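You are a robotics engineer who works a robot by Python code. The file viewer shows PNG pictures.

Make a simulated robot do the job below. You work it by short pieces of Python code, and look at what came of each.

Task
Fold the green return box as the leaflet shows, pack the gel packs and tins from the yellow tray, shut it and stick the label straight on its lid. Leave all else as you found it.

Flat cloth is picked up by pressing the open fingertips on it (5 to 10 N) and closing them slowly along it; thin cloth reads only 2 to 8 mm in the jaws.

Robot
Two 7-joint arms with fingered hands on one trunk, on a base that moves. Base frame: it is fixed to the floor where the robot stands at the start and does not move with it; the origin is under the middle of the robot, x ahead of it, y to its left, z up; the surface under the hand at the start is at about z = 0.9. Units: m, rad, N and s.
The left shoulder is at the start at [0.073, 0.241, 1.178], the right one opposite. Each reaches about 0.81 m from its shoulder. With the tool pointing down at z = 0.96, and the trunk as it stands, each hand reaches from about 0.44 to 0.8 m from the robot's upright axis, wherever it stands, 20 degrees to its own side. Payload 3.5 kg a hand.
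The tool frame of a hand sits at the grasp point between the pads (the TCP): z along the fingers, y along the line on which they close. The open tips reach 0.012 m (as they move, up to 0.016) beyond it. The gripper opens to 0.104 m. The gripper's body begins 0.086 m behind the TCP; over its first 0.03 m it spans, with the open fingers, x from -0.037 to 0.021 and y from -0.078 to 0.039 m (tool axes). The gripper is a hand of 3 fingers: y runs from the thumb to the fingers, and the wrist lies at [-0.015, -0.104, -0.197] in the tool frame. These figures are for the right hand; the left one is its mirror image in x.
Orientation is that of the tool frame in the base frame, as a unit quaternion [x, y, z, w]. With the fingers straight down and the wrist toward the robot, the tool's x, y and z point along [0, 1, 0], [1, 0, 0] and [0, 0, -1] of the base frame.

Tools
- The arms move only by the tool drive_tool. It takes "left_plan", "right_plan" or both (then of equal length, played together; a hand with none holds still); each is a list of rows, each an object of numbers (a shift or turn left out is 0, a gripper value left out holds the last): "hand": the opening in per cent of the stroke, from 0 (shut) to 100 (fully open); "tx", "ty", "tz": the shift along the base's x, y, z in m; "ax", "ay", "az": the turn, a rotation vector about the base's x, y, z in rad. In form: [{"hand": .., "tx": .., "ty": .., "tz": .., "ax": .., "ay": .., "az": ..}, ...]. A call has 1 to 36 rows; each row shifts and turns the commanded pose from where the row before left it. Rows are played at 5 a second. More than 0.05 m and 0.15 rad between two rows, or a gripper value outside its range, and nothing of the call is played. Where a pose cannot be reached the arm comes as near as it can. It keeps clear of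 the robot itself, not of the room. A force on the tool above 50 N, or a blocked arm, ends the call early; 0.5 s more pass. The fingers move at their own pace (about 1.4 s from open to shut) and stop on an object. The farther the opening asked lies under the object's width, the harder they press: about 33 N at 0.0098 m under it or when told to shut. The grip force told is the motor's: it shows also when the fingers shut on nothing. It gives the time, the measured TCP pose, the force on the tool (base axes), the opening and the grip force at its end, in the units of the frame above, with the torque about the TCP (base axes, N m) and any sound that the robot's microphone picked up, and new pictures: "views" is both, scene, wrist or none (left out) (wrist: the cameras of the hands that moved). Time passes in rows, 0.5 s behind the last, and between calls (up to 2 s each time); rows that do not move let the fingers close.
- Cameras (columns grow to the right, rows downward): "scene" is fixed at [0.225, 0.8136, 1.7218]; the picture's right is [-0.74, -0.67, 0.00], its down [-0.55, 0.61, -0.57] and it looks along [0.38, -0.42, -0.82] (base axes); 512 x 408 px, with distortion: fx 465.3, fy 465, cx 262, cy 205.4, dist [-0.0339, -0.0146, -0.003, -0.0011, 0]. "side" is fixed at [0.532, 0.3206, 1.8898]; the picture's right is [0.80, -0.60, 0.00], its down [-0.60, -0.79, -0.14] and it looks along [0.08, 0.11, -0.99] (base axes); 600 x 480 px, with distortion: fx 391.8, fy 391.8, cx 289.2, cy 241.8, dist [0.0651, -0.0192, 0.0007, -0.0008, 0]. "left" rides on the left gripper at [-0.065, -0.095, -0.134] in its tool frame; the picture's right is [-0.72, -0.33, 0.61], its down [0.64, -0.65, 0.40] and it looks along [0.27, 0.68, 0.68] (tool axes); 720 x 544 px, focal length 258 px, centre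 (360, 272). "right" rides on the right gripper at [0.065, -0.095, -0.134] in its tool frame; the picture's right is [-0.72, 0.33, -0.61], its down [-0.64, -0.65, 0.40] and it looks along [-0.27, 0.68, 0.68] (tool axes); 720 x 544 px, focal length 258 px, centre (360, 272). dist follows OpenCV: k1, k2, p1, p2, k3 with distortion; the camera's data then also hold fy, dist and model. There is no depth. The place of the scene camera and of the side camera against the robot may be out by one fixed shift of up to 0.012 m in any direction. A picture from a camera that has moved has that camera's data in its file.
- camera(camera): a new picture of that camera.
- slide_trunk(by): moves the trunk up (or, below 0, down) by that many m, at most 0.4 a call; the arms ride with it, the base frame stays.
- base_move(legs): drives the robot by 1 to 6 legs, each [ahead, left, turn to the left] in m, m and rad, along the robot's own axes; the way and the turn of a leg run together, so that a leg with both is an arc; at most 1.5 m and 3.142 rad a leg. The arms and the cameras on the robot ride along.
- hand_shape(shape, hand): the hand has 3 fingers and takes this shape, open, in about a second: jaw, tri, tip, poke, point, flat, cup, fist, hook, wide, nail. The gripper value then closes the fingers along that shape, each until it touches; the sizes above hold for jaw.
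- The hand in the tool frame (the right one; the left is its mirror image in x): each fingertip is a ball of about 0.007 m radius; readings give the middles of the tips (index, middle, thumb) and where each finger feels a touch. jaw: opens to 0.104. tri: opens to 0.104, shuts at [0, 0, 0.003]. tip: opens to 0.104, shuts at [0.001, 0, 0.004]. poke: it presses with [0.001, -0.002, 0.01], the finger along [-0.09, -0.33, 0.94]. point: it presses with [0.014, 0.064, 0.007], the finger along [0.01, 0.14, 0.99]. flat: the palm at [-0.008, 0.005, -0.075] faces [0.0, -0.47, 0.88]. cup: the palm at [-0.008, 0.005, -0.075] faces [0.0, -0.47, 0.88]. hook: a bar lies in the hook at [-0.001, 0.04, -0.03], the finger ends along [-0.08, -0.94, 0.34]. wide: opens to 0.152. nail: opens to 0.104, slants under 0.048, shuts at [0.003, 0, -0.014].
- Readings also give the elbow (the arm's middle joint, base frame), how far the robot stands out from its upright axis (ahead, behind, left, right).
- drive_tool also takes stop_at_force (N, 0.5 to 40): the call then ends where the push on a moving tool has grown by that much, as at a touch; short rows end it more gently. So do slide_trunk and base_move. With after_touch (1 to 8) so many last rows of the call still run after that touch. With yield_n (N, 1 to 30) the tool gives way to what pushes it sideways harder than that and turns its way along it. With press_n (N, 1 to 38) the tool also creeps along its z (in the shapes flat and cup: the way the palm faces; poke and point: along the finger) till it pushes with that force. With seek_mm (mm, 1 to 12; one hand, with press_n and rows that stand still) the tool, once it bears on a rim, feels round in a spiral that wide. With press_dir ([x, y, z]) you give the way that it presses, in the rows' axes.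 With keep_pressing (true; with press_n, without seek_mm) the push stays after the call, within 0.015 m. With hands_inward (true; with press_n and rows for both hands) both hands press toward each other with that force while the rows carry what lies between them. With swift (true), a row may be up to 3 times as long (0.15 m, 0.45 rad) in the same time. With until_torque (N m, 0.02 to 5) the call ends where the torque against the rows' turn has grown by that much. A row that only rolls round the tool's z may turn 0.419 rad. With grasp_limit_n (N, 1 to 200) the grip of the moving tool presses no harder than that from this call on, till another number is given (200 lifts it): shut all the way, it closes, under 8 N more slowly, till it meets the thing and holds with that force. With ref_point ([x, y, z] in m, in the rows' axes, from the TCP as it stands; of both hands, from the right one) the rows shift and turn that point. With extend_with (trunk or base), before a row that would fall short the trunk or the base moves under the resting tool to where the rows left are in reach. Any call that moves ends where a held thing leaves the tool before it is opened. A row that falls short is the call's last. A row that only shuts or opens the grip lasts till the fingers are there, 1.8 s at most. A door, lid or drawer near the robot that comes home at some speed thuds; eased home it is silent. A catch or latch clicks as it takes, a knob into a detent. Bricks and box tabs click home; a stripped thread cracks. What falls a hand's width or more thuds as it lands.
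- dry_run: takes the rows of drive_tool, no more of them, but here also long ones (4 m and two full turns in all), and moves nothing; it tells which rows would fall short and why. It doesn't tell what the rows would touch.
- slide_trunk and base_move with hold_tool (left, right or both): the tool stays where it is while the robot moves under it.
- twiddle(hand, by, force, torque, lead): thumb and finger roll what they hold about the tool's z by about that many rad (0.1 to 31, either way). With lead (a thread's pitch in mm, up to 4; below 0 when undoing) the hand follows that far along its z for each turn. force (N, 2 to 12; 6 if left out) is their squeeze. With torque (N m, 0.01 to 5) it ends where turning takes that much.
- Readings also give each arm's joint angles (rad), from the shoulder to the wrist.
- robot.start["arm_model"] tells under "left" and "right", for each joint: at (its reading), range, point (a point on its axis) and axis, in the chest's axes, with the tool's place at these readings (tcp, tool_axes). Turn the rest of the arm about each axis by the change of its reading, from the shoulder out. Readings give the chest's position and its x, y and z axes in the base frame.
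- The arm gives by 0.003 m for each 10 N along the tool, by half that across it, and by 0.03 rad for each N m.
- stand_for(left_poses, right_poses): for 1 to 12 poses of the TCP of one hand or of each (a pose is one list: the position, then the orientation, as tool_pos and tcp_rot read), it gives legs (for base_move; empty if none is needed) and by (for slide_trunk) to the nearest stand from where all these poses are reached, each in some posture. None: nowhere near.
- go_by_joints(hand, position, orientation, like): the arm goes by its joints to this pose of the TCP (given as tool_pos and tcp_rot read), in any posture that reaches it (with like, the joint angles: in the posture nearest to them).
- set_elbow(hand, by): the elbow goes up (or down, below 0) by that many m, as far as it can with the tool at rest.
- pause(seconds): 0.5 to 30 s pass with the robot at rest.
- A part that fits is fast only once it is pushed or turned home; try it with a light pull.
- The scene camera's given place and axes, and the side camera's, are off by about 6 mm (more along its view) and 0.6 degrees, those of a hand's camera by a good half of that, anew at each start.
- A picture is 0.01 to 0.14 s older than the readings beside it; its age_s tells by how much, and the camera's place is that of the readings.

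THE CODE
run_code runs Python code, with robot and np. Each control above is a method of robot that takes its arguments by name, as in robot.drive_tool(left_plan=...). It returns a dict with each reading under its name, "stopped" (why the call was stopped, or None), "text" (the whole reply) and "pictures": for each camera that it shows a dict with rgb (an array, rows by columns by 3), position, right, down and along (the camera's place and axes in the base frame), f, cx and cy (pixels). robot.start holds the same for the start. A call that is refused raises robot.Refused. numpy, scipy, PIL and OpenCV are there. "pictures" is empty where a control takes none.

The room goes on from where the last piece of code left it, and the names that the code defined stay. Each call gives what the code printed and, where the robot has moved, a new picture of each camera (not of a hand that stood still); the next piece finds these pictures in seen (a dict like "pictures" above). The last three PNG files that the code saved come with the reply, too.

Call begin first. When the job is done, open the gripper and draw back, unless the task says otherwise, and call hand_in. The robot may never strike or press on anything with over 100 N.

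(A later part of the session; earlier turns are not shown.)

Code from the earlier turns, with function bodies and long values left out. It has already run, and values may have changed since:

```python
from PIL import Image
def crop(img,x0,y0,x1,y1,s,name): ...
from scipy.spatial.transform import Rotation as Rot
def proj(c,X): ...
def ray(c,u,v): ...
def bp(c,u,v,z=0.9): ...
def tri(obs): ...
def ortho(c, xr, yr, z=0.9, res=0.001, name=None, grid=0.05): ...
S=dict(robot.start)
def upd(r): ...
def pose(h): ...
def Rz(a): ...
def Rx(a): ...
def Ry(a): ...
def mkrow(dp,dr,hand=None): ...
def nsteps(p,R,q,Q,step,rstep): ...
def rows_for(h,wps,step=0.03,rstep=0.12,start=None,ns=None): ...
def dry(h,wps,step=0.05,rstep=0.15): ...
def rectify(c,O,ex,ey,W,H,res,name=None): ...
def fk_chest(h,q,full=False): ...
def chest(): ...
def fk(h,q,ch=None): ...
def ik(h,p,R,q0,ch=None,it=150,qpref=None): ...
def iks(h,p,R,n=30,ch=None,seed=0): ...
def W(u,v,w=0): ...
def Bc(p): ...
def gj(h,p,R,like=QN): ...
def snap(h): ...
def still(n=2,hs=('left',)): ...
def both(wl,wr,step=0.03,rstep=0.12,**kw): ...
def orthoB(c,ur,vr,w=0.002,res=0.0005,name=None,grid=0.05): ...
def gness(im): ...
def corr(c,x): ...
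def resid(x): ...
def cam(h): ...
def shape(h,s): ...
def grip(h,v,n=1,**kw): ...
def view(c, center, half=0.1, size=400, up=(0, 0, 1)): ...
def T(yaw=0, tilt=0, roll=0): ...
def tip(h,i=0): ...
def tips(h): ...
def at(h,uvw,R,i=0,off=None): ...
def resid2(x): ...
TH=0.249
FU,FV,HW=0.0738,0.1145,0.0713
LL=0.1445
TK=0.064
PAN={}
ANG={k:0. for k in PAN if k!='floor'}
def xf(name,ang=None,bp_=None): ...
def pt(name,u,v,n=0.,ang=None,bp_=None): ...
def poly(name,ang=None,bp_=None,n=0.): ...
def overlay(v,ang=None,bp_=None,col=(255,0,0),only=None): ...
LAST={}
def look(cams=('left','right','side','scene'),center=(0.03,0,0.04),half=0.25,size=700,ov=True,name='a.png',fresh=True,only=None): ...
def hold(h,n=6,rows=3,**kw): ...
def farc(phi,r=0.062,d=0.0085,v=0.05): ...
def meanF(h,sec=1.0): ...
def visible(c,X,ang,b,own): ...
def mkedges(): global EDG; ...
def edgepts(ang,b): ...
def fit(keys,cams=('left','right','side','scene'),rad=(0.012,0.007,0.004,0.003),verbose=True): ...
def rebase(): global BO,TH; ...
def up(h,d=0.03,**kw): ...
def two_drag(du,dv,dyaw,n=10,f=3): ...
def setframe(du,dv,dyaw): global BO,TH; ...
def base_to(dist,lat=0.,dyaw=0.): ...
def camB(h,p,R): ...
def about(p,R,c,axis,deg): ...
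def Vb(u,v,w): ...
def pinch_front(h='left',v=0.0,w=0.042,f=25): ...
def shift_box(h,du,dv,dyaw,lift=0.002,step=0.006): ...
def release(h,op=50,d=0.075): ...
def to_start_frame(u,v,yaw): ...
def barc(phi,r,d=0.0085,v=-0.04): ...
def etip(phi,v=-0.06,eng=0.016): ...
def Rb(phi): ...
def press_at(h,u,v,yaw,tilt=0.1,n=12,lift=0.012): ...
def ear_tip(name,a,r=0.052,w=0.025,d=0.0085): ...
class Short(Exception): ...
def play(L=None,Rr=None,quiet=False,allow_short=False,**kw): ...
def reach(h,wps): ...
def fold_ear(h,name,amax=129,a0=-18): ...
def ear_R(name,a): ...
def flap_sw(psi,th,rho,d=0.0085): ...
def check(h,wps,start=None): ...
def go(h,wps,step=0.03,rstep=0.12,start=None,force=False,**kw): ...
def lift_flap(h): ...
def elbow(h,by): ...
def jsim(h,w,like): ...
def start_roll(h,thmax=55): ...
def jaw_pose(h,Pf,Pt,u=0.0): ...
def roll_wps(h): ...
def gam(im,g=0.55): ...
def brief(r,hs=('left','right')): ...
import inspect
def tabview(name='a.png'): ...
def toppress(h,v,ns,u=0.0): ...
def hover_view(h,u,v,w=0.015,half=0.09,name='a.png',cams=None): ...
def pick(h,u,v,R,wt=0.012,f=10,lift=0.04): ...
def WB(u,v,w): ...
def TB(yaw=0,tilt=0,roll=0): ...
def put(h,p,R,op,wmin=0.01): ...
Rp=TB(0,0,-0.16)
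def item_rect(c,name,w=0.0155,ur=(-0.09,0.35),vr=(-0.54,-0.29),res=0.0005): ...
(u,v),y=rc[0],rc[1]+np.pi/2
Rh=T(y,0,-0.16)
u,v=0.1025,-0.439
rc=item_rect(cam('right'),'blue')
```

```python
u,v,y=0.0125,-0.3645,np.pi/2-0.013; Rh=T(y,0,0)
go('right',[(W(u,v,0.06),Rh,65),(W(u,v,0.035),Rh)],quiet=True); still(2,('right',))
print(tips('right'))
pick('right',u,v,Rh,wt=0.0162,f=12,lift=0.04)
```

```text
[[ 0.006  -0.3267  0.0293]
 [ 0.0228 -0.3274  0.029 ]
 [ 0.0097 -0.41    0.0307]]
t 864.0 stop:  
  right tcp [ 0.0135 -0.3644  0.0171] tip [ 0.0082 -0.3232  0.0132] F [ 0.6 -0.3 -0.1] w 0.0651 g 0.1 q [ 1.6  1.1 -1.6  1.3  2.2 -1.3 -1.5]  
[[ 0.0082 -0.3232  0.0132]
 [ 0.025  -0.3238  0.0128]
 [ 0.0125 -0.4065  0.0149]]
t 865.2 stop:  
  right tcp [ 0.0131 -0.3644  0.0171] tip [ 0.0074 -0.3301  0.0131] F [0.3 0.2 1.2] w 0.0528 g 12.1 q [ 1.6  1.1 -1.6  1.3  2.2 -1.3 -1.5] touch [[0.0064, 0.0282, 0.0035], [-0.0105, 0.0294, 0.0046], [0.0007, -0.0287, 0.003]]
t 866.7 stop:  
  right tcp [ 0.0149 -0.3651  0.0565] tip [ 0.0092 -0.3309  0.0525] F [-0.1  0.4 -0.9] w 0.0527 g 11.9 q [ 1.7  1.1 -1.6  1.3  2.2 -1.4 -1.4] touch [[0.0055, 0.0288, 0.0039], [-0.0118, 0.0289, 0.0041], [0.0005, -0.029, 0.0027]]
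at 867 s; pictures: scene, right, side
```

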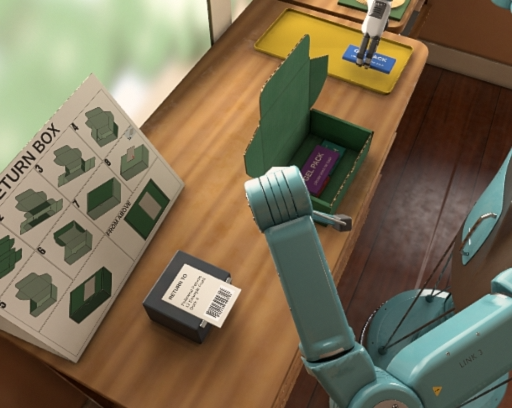

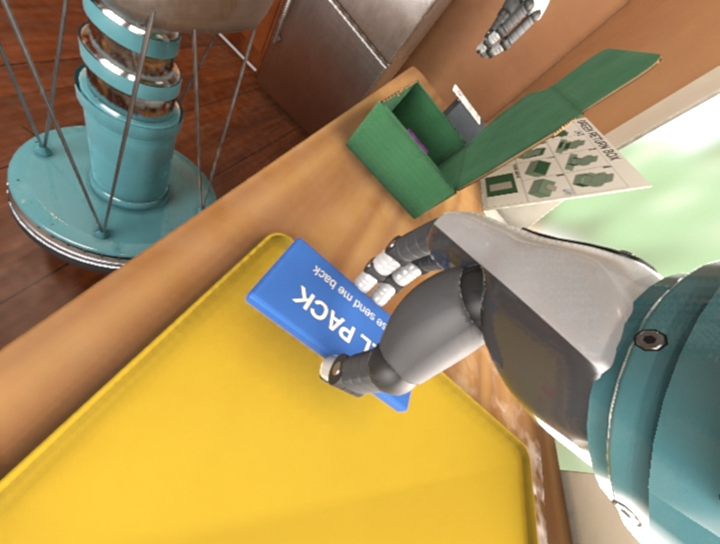

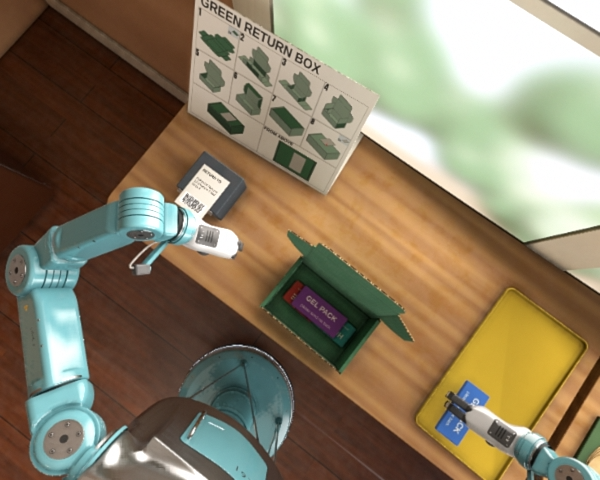

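```python
Rp=TB()
go('right',[(W(0.0,-0.34,0.11),T(1.0)),(W(-0.025,-0.26,0.12),T(0.2)),(WB(-0.02,0,0.12),Rp)],step=0.025,quiet=True)
go('right',[(WB(0.002,0,0.085),Rp),(WB(0.002,0,0.055),Rp)],step=0.015,stop_at_force=3)
put('right',WB(0.002,0,0.05),Rp,66,wmin=0.03)
grip('right',0,1,grasp_limit_n=200)
go('right',[(W(-0.04,-0.1,0.13),TB(0.3)),(W(-0.05,-0.22,0.15),T(1.0,0.1))],quiet=True); still(3,('right',))
for h in ('left','right','side','scene'): LAST[h]=cam(h)
fit(['u','v','yaw','back','lid','wingR','wingL','tuck'])
look(fresh=False,half=0.2,center=(0.02,0.01,0.1))
print(PAN)
```

```text
t 868.6 stop: stopped in row 8 (right hand): the held thing left the tool; the commanded pose is now the measured one 
  right tcp [-0.0027 -0.3281  0.1118] tip [ 0.0044 -0.3104  0.1079] F [1.  0.1 0.2] w 0.0216 g 0.1 q [ 1.8  1.3 -1.5  1.8  1.9 -1.1 -0.5]  
t 884.2 stop:  
  right tcp [0.0005 0.016  0.0556] tip [0.0053 0.0228 0.0513] F [-0.2  0.7 -0.3] w 0.0002 g 12.3 q [ 1.7  0.2 -1.7  1.9  0.9 -1.6  1.7]  
t 886.1 stop: stopped in row 6 (right hand): the force on the tool changed by as much as was asked; the commanded pose now l 
  right tcp [-0.0003  0.0164  0.0368] tip [0.0028 0.0226 0.033 ] F [1.2 0.6 1.5] w 0.0002 g 11.8 q [ 1.7  0.2 -1.7  1.9  0.9 -1.6  1.7]  
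fit {'u': -0.0013, 'v': 0.0174, 'yaw': -0.0402, 'back': 87.9, 'lid': -2.7, 'wingR': 13.5, 'wingL': -0.7, 'tuck': 1.1} n 1294 med 0.48
{'floor': (None, None, None, [(-0.0738, -0.1145), (0.0738, -0.1145), (0.0738, 0.1145), (-0.0738, 0.1145)]), 'front': ('floor', (-0.0738, 0), (0, 1), [(-0.0738, -0.1115), (-0.1451, -0.1115), (-0.1451, 0.1115), (-0.0738, 0.1115)]), 'back': ('floor', (0.0738, 0), (0, -1), [(0.0738, -0.1115), (0.1451, -0.1115), (0.1451, 0.1115), (0.0738, 0.1115)]), 'lid': ('back', (0.1451, 0), (0, -1), [(0.1451, -0.105), (0.28959999999999997, -0.105), (0.28959999999999997, 0.105), (0.1451, 0.105)]), 'tuck': ('lid', (0.28959999999999997, 0), (0, -1), [(0.28959999999999997, -0.0995), (0.33459999999999995, -0.099), (0.34759999999999996, -0.094), (0.35359999999999997, -0.081), (0.35359999999999997, 0.081), (0.34759999999999996, 0.094), (0.33459999999999995, 0.099), (0.28959999999999997, 0.0995)]), 'efL': ('front', (0, 0.1115), (1, 0), [(-0.077, 0.1115), (-0.077, 0.177), (-0.081, 0.181), (-0.128, 0.181), (-0.14, 0.157), (-0.1425, 0.1115)]), 'ebL': ('back', (0, 0.1115), (1, 0), [(0.077, 0.1115), (0.077, 0.177), (0.081, 0.181), (0.128, 0.181), (0.14, 0.157), (0.1425, 0.1115)]), 'sideL': ('floor', (0, 0.1145), (1, 0), [(-0.075, 0.1145), (-0.075, 0.186), (0.075, 0.186), (0.075, 0.1145)]), 'spL': ('sideL', (0, 0.186), (1, 0), [(-0.0715, 0.186), (-0.0715, 0.1925), (0.0715, 0.1925), (0.0715, 0.186)]), 'inL': ('spL', (0, 0.1925), (1, 0), [(-0.071, 0.1925), (-0.068, 0.2615), (0.068, 0.2615), (0.071, 0.1925)]), 'wingL': ('lid', (0, 0.105), (1, 0), [(0.1471, 0.105), (0.1511, 0.119), (0.1641, 0.136), (0.18510000000000001, 0.152), (0.2081, 0.16499999999999998), (0.2611, 0.16499999999999998), (0.2811, 0.105)]), 'efR': ('front', (0, -0.1115), (-1, 0), [(-0.077, -0.1115), (-0.077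, -0.177), (-0.081, -0.181), (-0.128, -0.181), (-0.14, -0.157), (-0.1425, -0.1115)]), 'ebR': ('back', (0, -0.1115), (-1, 0), [(0.077, -0.1115), (0.077, -0.177), (0.081, -0.181), (0.128, -0.181), (0.14, -0.157), (0.1425, -0.1115)]), 'sideR': ('floor', (0, -0.1145), (-1, 0), [(-0.075, -0.1145), (-0.075, -0.186), (0.075, -0.186), (0.075, -0.1145)]), 'spR': ('sideR', (0, -0.186), (-1, 0), [(-0.0715, -0.186), (-0.0715, -0.1925), (0.0715, -0.1925), (0.0715, -0.186)]), 'inR': ('spR', (0, -0.1925), (-1, 0), [(-0.071, -0.1925), (-0.068, -0.2615), (0.068, -0.2615), (0.071, -0.1925)]), 'wingR': ('lid', (0, -0.105), (-1, 0), [(0.1471, -0.105), (0.1511, -0.119), (0.1641, -0.136), (0.18510000000000001, -0.152), (0.2081, -0.16499999999999998), (0.2611, -0.16499999999999998), (0.2811, -0.105)])}
at 898 s; pictures: scene, right, side, a.png
```

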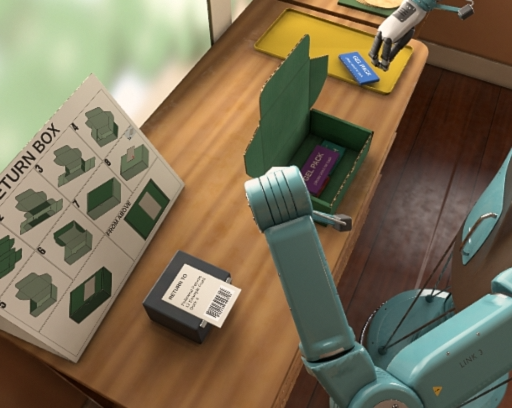

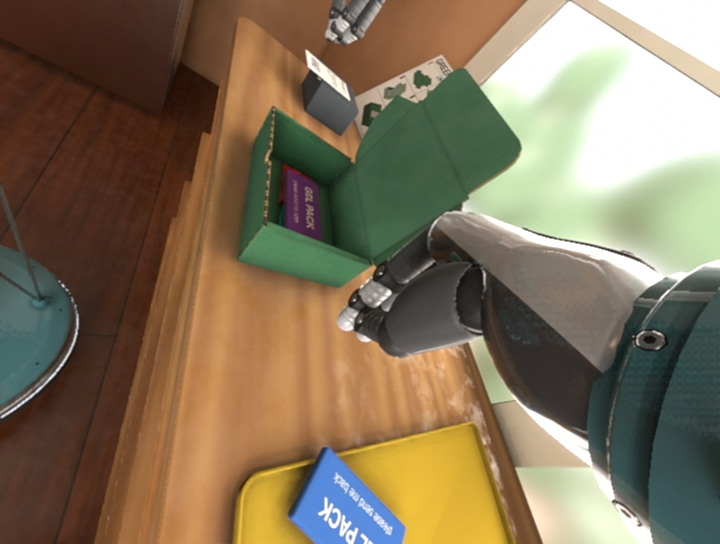

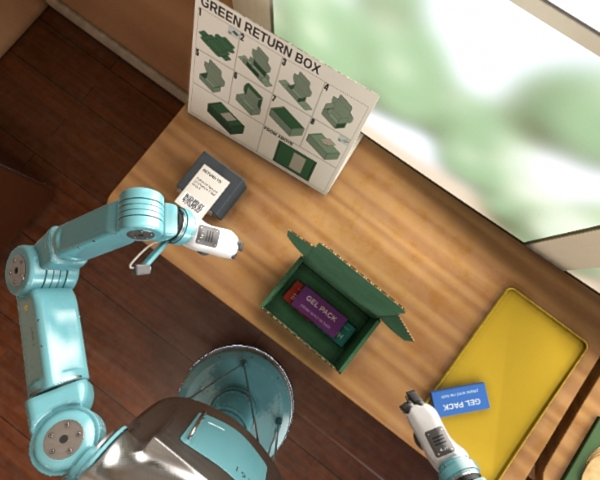

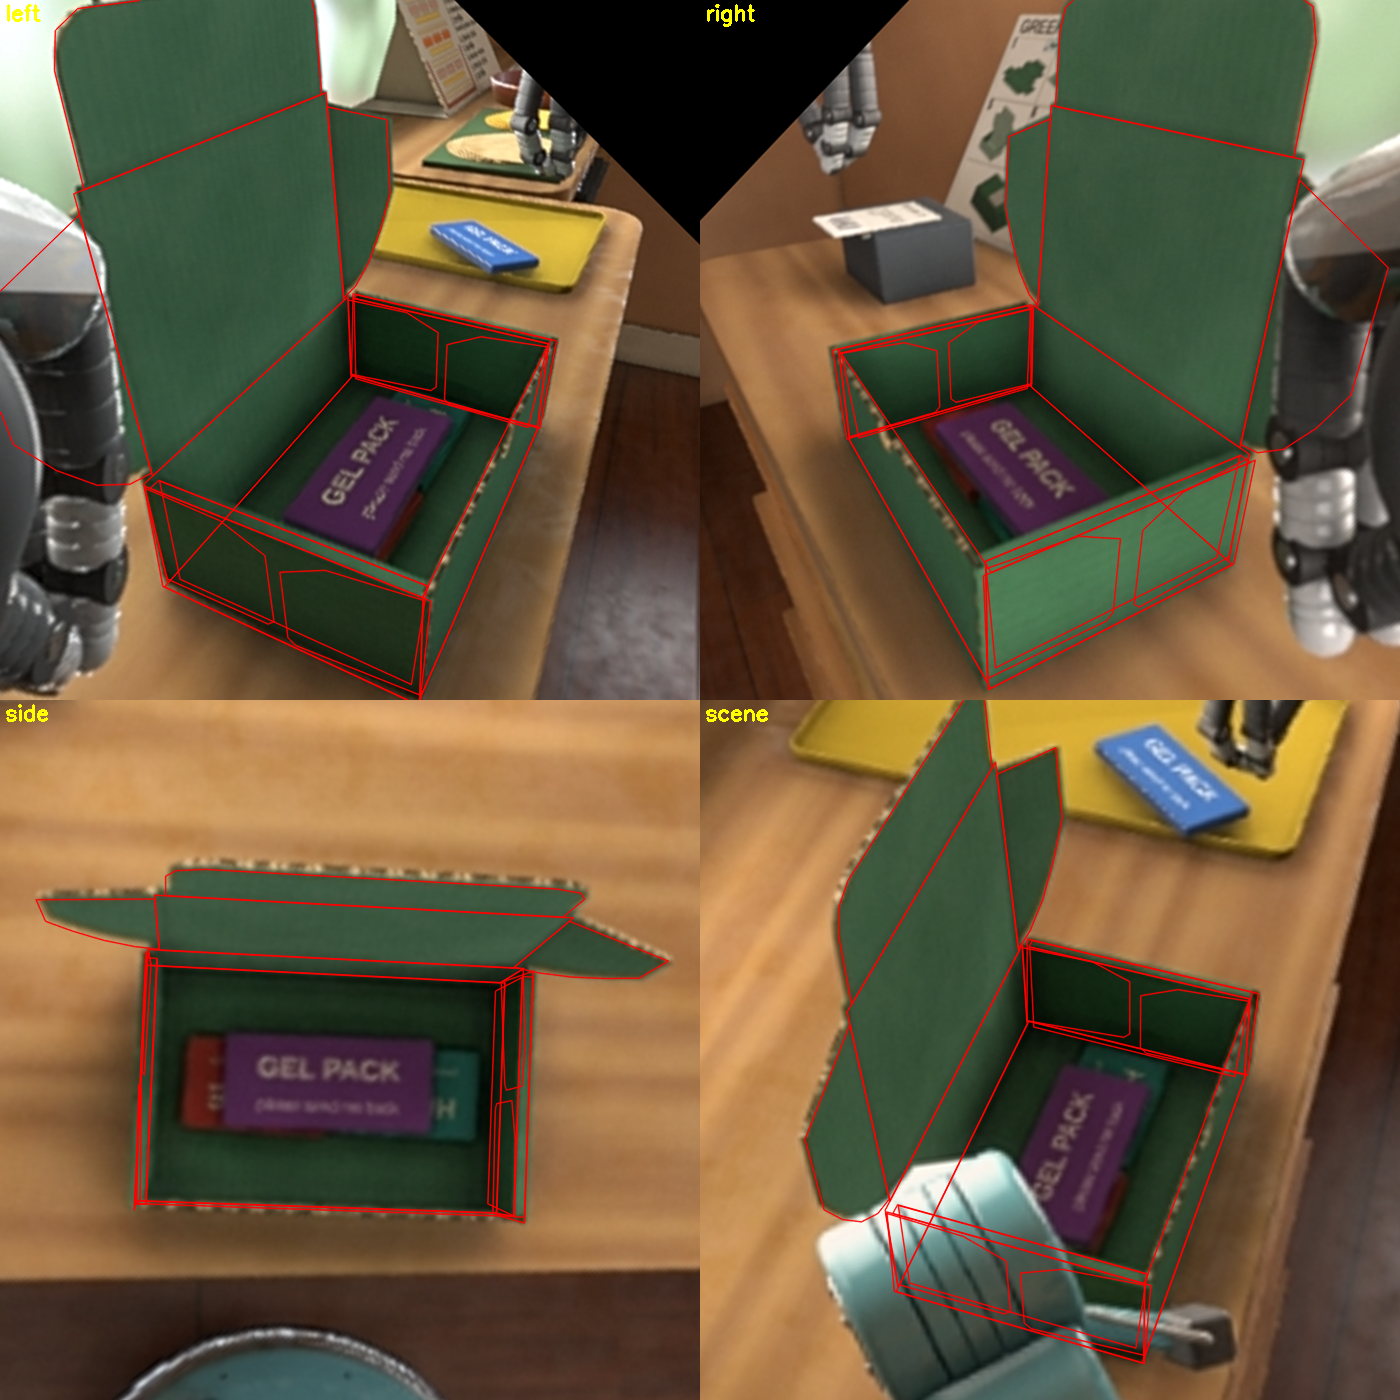

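```python
_play0=play
class Lost(Exception): pass
def play(L=None,Rr=None,**kw):
    r=_play0(L,Rr,**kw)
    if r['stopped'] and 'left the tool' in r['stopped']: raise Lost()
    return r
c=cam('side'); rc=item_rect(c,'blue',w=0.02); print(rc)
(u,v),y=rc[0],rc[1]+np.pi/2
go('right',[(W(-0.03,-0.3,0.12),T(y),70),(W(u,v,0.06),T(y))],quiet=True); still(3,('right',))
print(item_rect(cam('right'),'blue',w=0.02))
hover_view('right',u,v,w=0.02,half=0.1,name='b.png')
look(half=0.1,center=(u,v,0.02),ov=False,cams=('right','left'))
```

```text
(array([ 0.0362, -0.3594], dtype=float32), -0.753, 0.1265, 0.0565)
(array([ 0.0264, -0.3549], dtype=float32), -0.785, 0.1092, 0.0601)
at 901 s; pictures: scene, right, side, b.png, a.png
```

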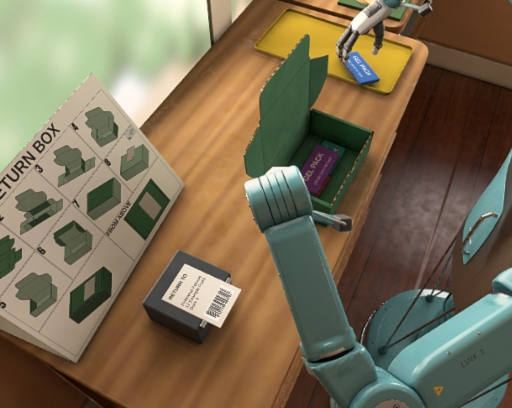

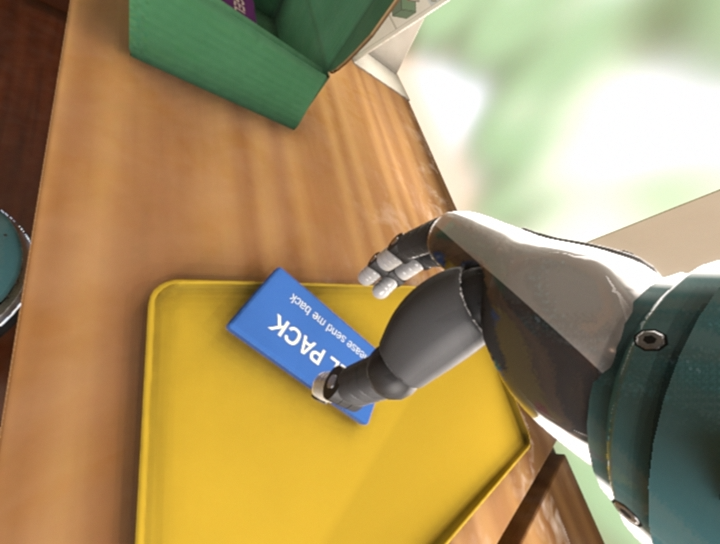

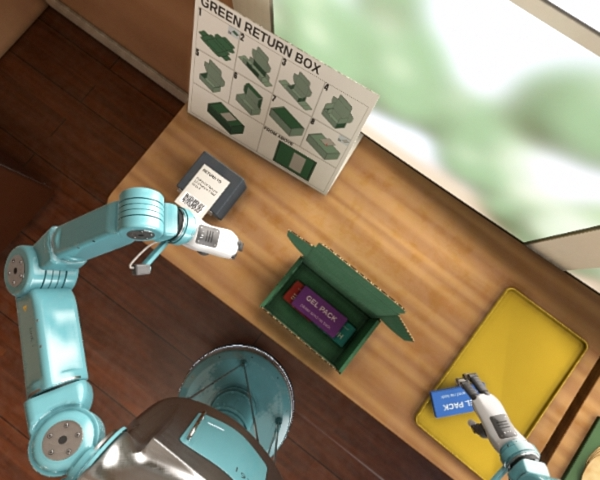

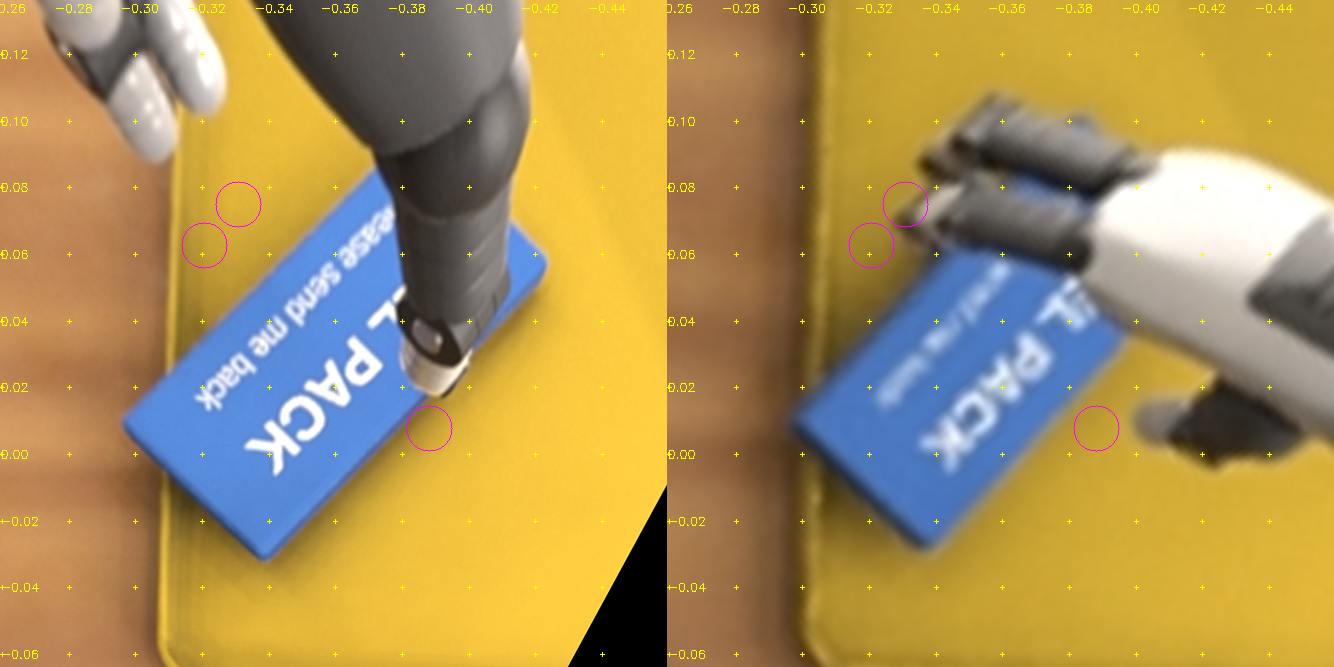

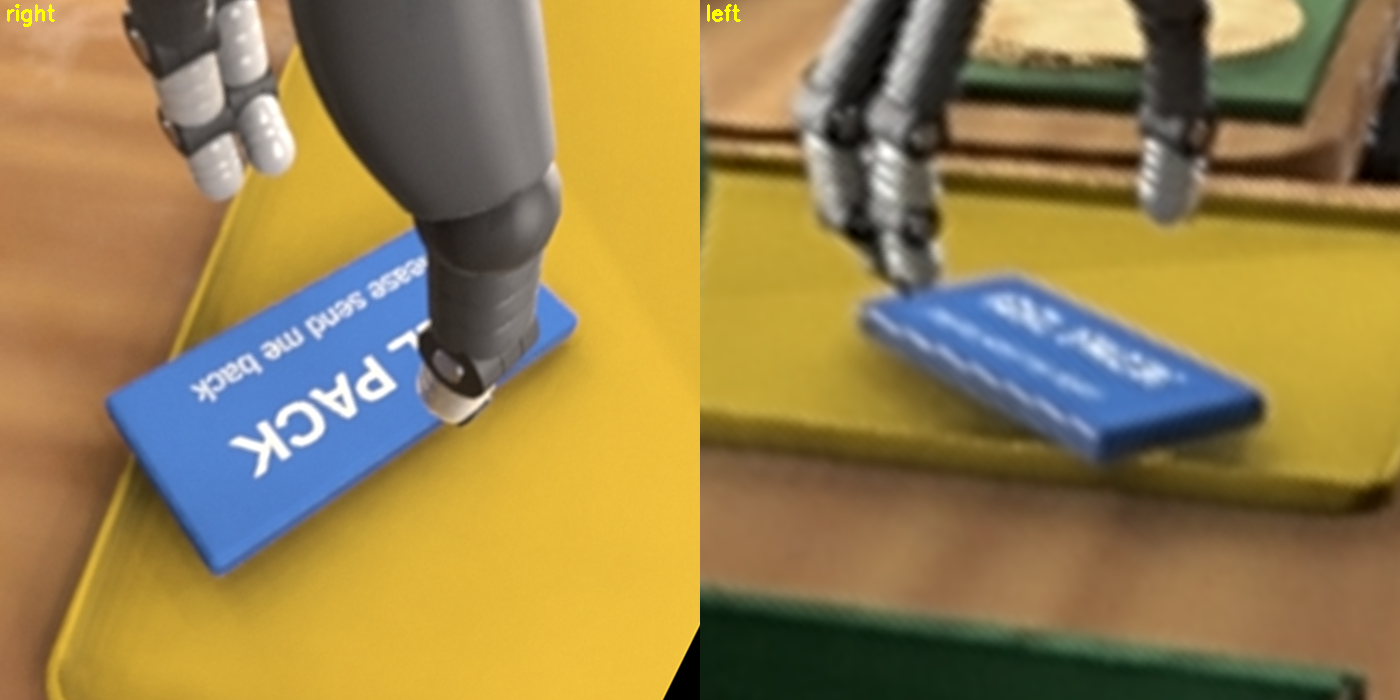

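```python
y=np.pi/2-0.77; u,v=0.0355,-0.3625; Rh=T(y,0.02,0.07)
go('right',[(W(u,v,0.042),Rh,66)],quiet=True); still(3,('right',)); print(tips('right'))
r=go('right',[(W(u,v,0.0175),Rh)],step=0.005,stop_at_force=2.5); print(tips('right'))
hover_view('right',u,v,w=0.02,half=0.1,name='b.png',cams=('right',))
```

```text
[[ 0.0597 -0.3308  0.0401]
 [ 0.0727 -0.3416  0.0386]
 [ 0.0059 -0.3943  0.0381]]
t 903.6 stop:  
  right tcp [ 0.0344 -0.3619  0.0176] tip [ 0.0582 -0.3282  0.0152] F [-0.2  0.2  0.2] w 0.0684 g 0.1 q [ 1.4  1.2 -1.4  1.5  1.9 -0.9 -0.7]  
[[ 0.0582 -0.3282  0.0152]
 [ 0.0713 -0.3389  0.0136]
 [ 0.0049 -0.3921  0.0136]]
at 904 s; pictures: scene, right, side, b.png
```

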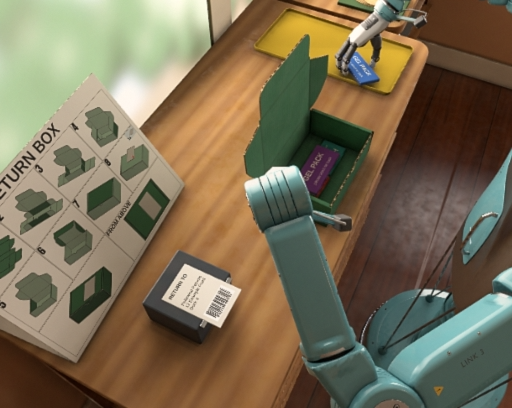

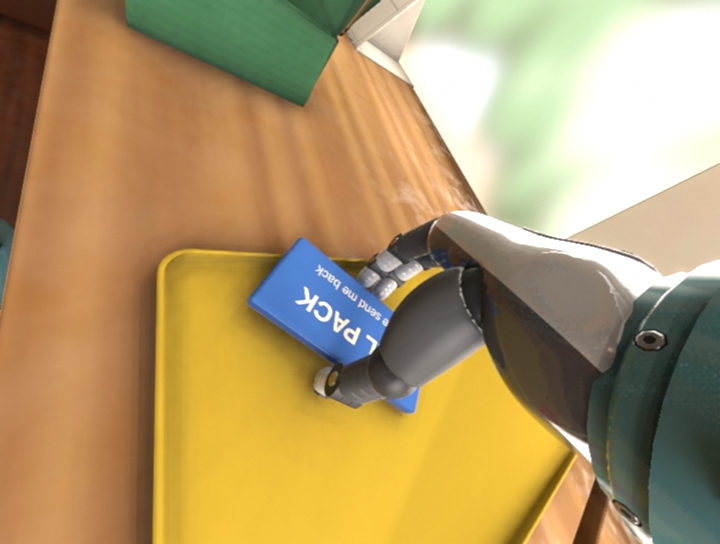

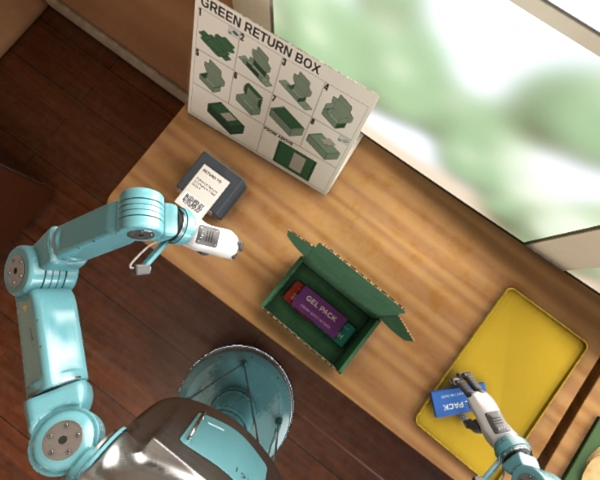

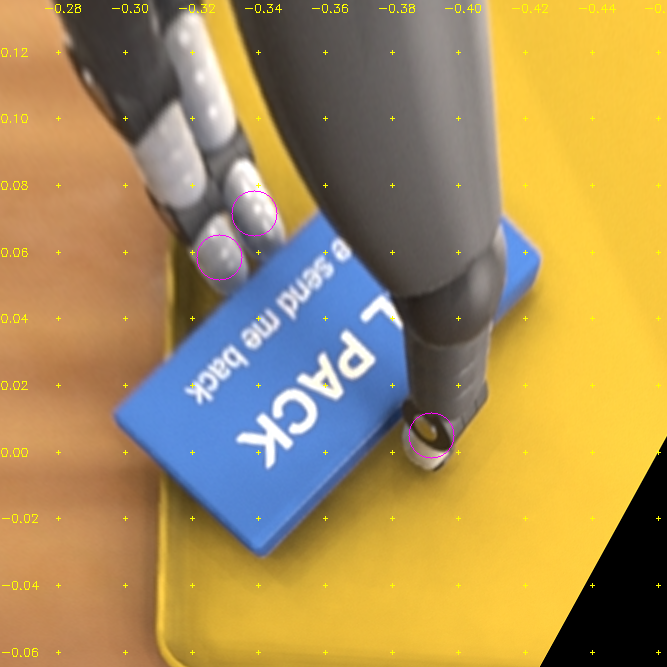

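```python
r=grip('right',0,2,grasp_limit_n=10); brief(r,['right'])
p,_=pose('right'); go('right',[(p+[0,0,0.018],None)],step=0.005)
c1=cam('right'); r=upd(robot.pause(seconds=3)); brief(r,['right']); c2=cam('right')
p,_=pose('right')
Image.fromarray(np.hstack([view(c,p,0.08,600)['rgb'] for c in (c1,c2)]+[view(cam('left'),p,0.08,600)['rgb']])).save('a.png')
```

```text
t 904.9 stop:  
  right tcp [ 0.0342 -0.3621  0.0177] tip [ 0.0539 -0.3333  0.0145] F [-0.1 -0.1  0.3] w 0.0528 g 9.5 q [ 1.4  1.2 -1.4  1.5  1.9 -0.9 -0.7] touch [[0.0065, 0.029, 0.0045], [-0.0111, 0.0288, 0.0043], [0.0001, -0.0291, 0.0032]]
t 906.1 stop:  
  right tcp [ 0.0357 -0.3633  0.0347] tip [ 0.0542 -0.3351  0.0315] F [-0.6 -0.4 -0.1] w 0.0526 g 10.3 q [ 1.5  1.3 -1.4  1.5  1.9 -1.  -0.6] touch [[0.0051, 0.0294, 0.0049], [-0.011, 0.0294, 0.004], [0.0, -0.0298, 0.0027]]
t 909.1 stop:  
  right tcp [ 0.0358 -0.3632  0.0345] tip [ 0.0543 -0.335   0.0314] F [-0.3 -0.1 -1.2] w 0.0526 g 10.0 q [ 1.5  1.3 -1.4  1.5  1.9 -1.  -0.6] touch [[0.0064, 0.0293, 0.0036], [-0.011, 0.0295, 0.0041], [0.0, -0.0282, 0.0028]]
at 909 s; pictures: scene, right, side, a.png
```

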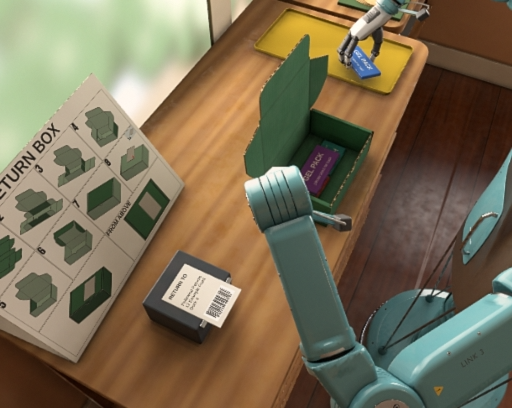

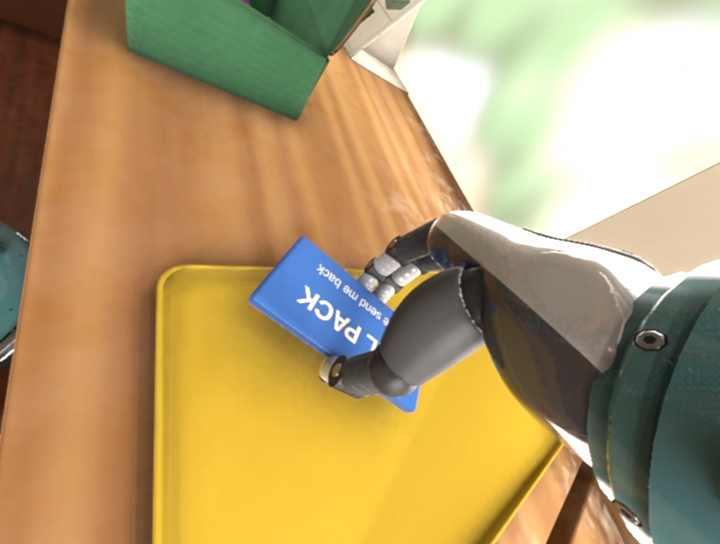

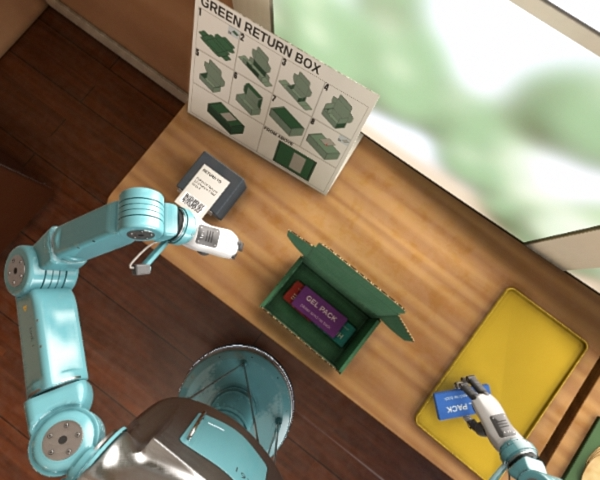

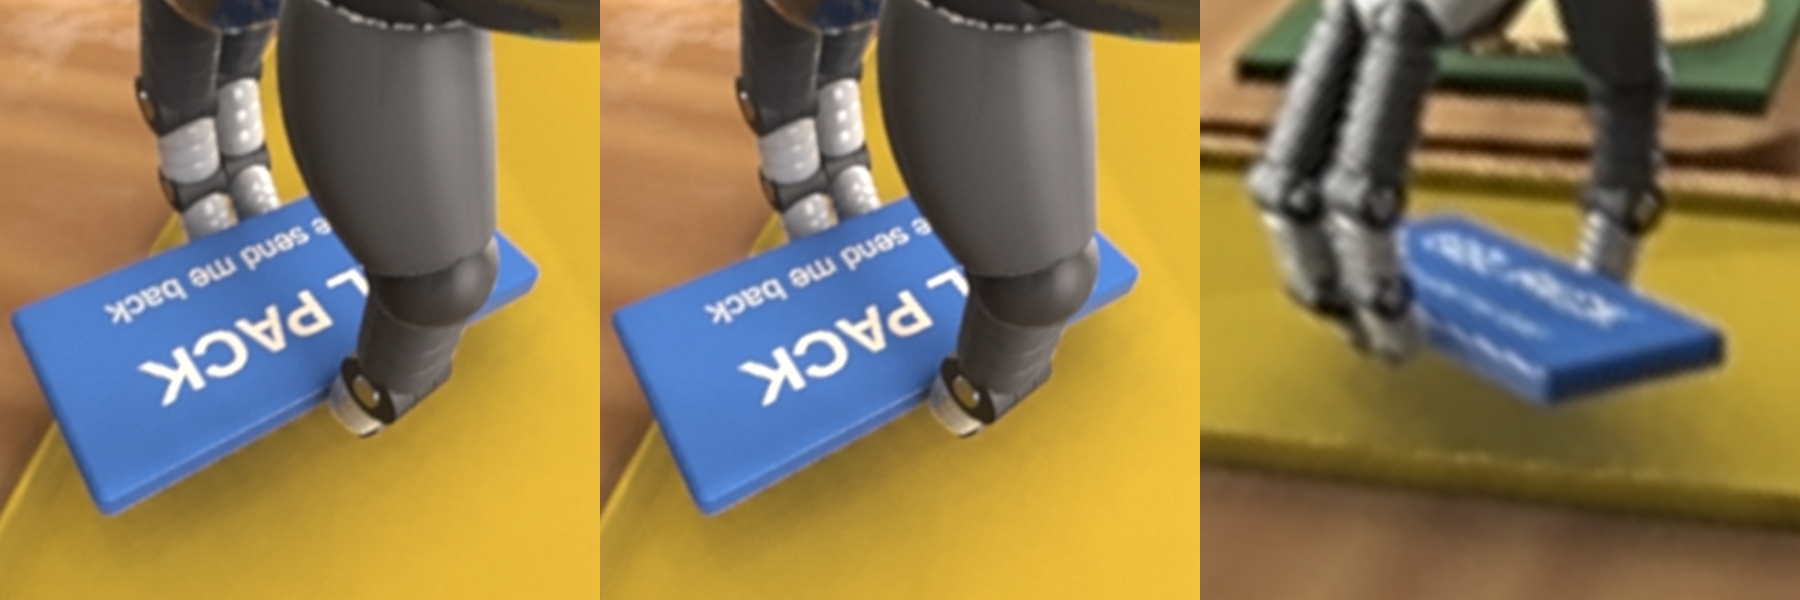

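```python
Rp=TB(0,0.0,-0.02)
go('right',[(W(0.03,-0.35,0.05),T(0.6,0.02,0.03)),(W(-0.015,-0.24,0.05),T(0.1,0,0)),(W(-0.02,-0.2,0.105),Rp),(WB(-0.015,0,0.105),Rp)],step=0.015,rstep=0.07)
go('right',[(WB(0.002,0,0.085),Rp),(WB(0.002,0,0.053),Rp)],step=0.015,stop_at_force=3)
put('right',WB(0.002,0,0.048),Rp,66,wmin=0.028)
grip('right',0,1,grasp_limit_n=200)
go('right',[(W(-0.04,-0.1,0.13),TB(0.3)),(W(-0.05,-0.22,0.15),T(1.0,0.1))],quiet=True); still(3,('right',))
for h in ('left','right','side','scene'): LAST[h]=cam(h)
fit(['u','v','yaw','back','lid','wingR','wingL','tuck'])
look(fresh=False,half=0.16,center=(0.0,0.016,0.05),ov=False)
```

```text
t 915.8 stop:  
  right tcp [-0.0173  0.017   0.1052] tip [0.016  0.0217 0.1011] F [ 0.  -0.9 -1.2] w 0.0528 g 10.0 q [ 1.8  0.2 -1.5  1.9  1.  -1.7  1.7] touch [[0.0063, 0.0285, 0.005], [-0.0112, 0.0292, 0.0039], [-0.0004, -0.0291, 0.0036]]
t 918.6 stop:  
  right tcp [-0.0003  0.0182  0.0521] tip [0.0331 0.0228 0.0479] F [ 0.2  0.2 -1.4] w 0.0528 g 9.6 q [ 1.7  0.2 -1.6  1.9  0.9 -1.6  1.7] touch [[0.0058, 0.0289, 0.0038], [-0.0107, 0.0284, 0.0038], [0.0004, -0.0288, 0.0037]]
t 920.4 stop: stopped in row 5 (right hand): the force on the tool changed by as much as was asked; the commanded pose now l 
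  right tcp [0.002  0.0188 0.0335] tip [0.0353 0.0235 0.0294] F [ 0.3 -0.4 -0.8] w 0.0528 g 9.9 q [ 1.6  0.2 -1.6  1.8  0.8 -1.6  1.7] touch [[0.0051, 0.0296, 0.0041], [-0.0115, 0.0285, 0.0041], [0.0, -0.0289, 0.0021]]
fit {'u': -0.0011, 'v': 0.0175, 'yaw': -0.0417, 'back': 87.8, 'lid': -2.5, 'wingR': 13.4, 'wingL': -0.6, 'tuck': 1.1} n 1304 med 0.47
at 932 s; pictures: scene, right, side, a.png
```

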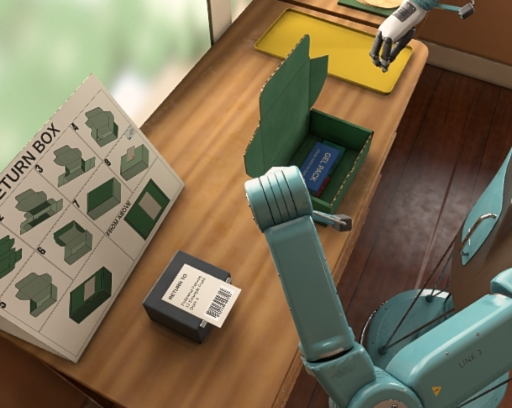

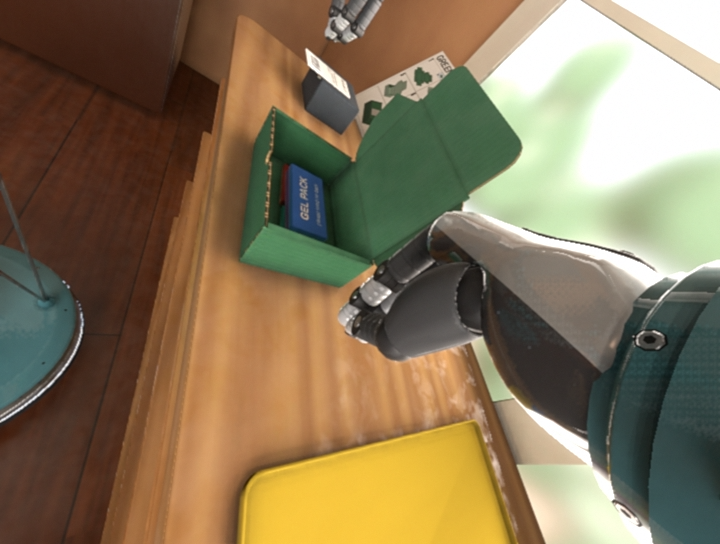

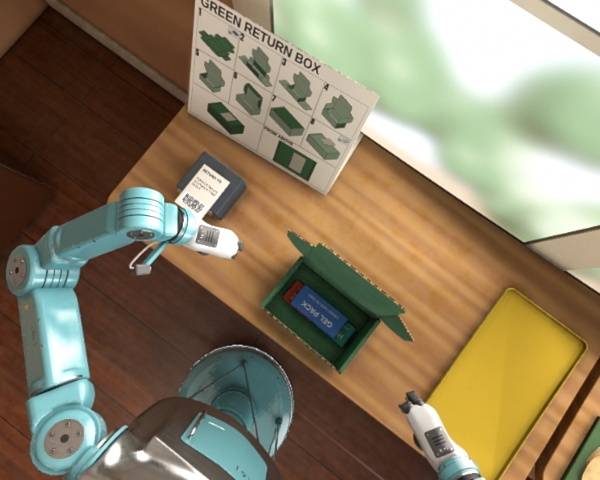

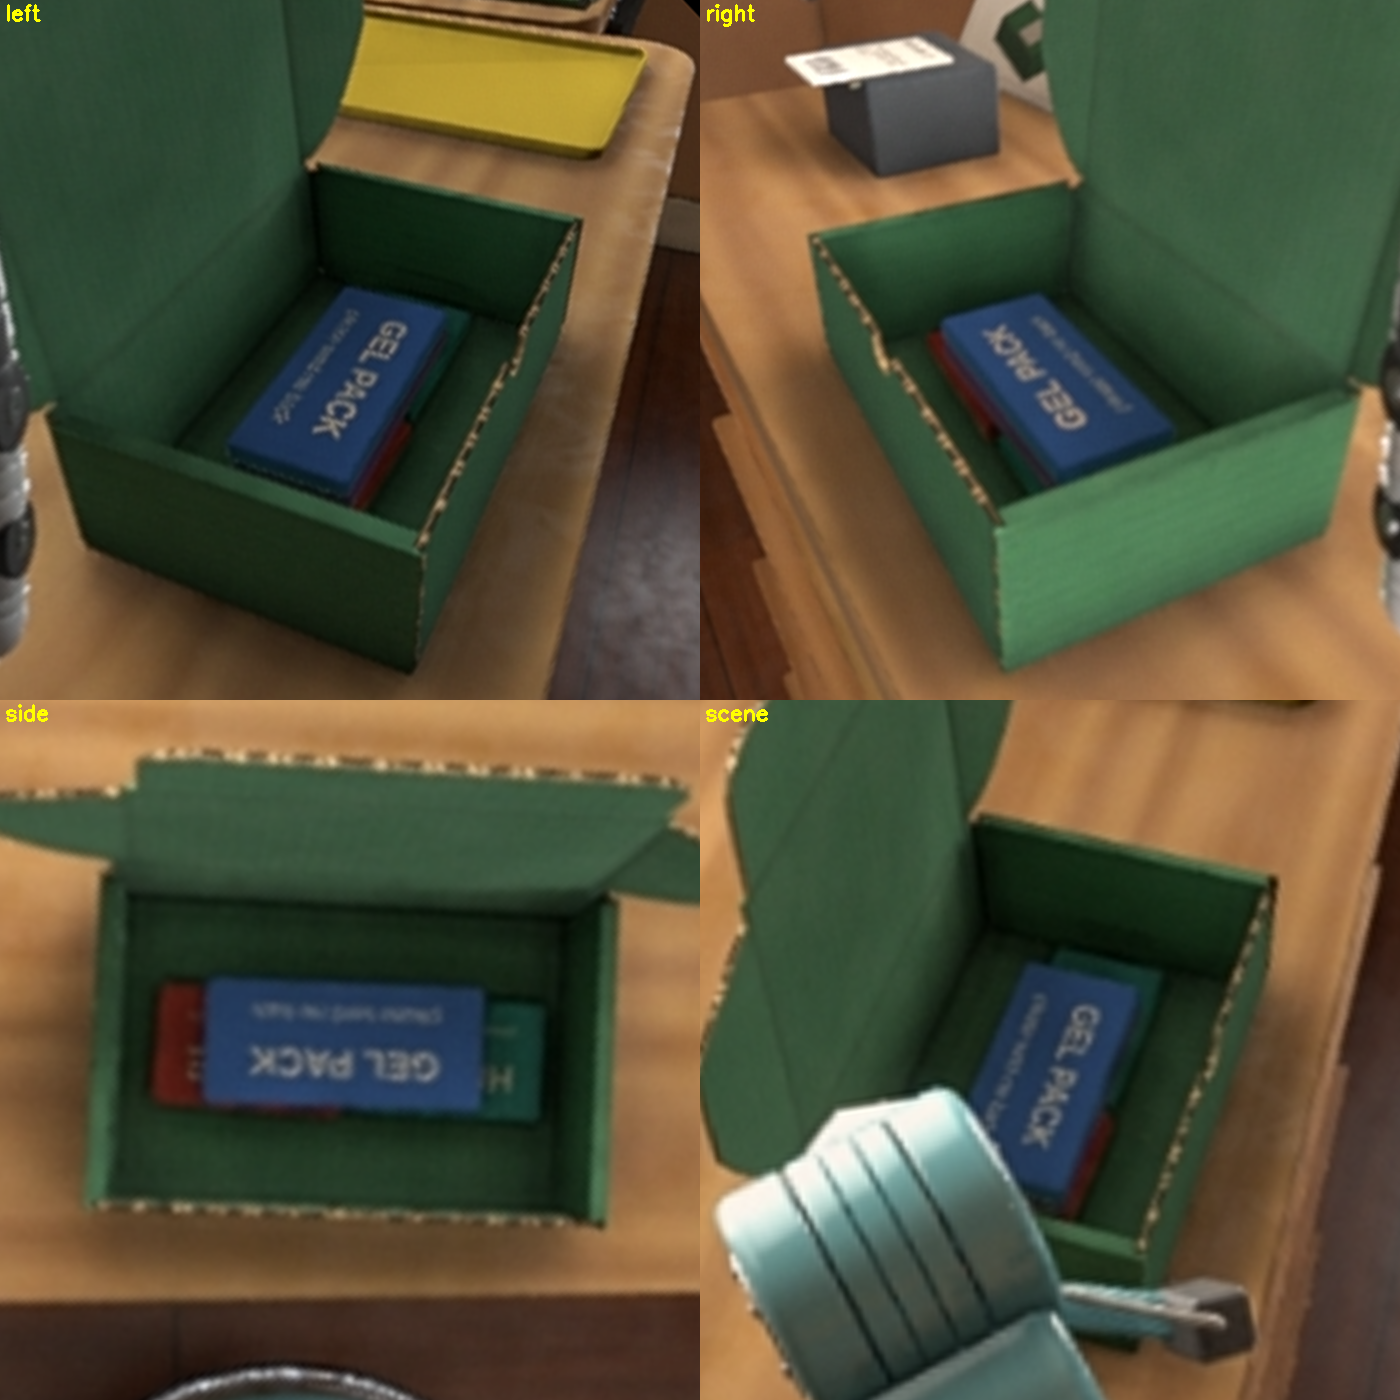

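```python
rebase()
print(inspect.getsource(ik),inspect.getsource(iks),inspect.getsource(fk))
print([j['range'] for j in robot.start['arm_model']['left']['joints']] if 'joints' in robot.start['arm_model']['left'] else robot.start['arm_model']['left'])
def hinge():
    a=np.radians(ANG['back']); return np.array([FU+HW*np.cos(a),0.0015+HW*np.sin(a)])
def LP(l,rho,v,psi):
    p=np.radians(psi); h=hinge(); return np.array([h[0]-l*np.sin(p)-rho*np.cos(p),v,h[1]+l*np.cos(p)-rho*np.sin(p)])
def TKP(rho,n,v,psi,phi):
    f=np.radians(phi); return LP(LL+rho*np.cos(f)+n*np.sin(f),rho*np.sin(f)-n*np.cos(f),v,psi)   # n: off the outer face
def RA(al,ga):
    a=np.radians(al); z=np.array([np.sin(a),-np.cos(a),0]); y=np.array([np.cos(a),np.sin(a),0])
    return Rz(TH)*Ry(-np.radians(ga))*Rot.from_matrix(np.c_[np.cross(y,z),y,z])
print(LL,TK,HW,hinge())
c=cam('side'); Image.fromarray(gam(orthoB(c,(-0.1,0.1),(-0.14,0.14),w=0.014,res=0.0003,grid=0.02))).save('a.png')
offA=np.array([-0.014,0.063,0.0])
wA=at('left',LP(0.122,0.0085,0.083,15),RA(15,20),off=offA); print(Bc(wA[0]),reach('left',[wA]))
print(ik('left',*wA,S['left_joint angles']))
print(S['left_joint angles'],S['robot x, y, heading'])
```

```text
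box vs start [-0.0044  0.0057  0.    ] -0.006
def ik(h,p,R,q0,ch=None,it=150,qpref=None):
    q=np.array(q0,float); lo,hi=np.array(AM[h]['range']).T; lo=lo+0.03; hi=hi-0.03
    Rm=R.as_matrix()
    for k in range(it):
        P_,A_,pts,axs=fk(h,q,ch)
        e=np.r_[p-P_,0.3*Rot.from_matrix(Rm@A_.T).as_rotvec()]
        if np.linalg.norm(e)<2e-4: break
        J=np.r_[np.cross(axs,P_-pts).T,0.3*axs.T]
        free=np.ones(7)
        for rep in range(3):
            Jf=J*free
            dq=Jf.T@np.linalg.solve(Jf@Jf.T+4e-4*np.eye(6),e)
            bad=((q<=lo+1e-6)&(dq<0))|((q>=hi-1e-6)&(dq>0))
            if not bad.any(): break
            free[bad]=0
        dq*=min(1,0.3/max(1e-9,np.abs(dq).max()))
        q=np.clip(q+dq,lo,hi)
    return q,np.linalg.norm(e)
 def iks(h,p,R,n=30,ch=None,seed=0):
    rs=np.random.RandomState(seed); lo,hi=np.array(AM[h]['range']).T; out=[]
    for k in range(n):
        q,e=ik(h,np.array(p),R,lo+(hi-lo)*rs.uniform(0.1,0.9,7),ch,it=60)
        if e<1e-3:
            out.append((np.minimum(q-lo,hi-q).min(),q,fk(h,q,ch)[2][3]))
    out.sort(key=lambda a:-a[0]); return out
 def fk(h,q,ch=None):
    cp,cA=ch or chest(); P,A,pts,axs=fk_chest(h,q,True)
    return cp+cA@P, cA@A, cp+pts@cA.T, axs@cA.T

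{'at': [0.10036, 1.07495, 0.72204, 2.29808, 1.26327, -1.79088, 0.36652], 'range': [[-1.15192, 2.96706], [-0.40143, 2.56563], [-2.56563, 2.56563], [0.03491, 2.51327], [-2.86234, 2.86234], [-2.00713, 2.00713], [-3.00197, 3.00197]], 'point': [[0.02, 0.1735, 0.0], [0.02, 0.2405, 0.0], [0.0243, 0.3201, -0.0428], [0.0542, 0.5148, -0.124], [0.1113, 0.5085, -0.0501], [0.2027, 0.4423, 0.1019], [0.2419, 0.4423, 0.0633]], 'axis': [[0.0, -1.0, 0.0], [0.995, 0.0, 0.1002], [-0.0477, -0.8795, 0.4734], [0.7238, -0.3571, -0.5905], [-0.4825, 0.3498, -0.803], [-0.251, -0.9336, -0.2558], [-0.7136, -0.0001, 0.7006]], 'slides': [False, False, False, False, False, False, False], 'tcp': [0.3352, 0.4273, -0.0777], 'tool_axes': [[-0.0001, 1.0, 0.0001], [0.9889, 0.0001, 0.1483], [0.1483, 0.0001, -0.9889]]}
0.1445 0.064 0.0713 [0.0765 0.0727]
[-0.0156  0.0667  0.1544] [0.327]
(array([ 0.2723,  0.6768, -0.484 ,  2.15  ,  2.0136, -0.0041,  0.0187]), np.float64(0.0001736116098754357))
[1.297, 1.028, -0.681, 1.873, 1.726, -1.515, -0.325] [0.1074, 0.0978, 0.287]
at 932 s; pictures: a.png
```

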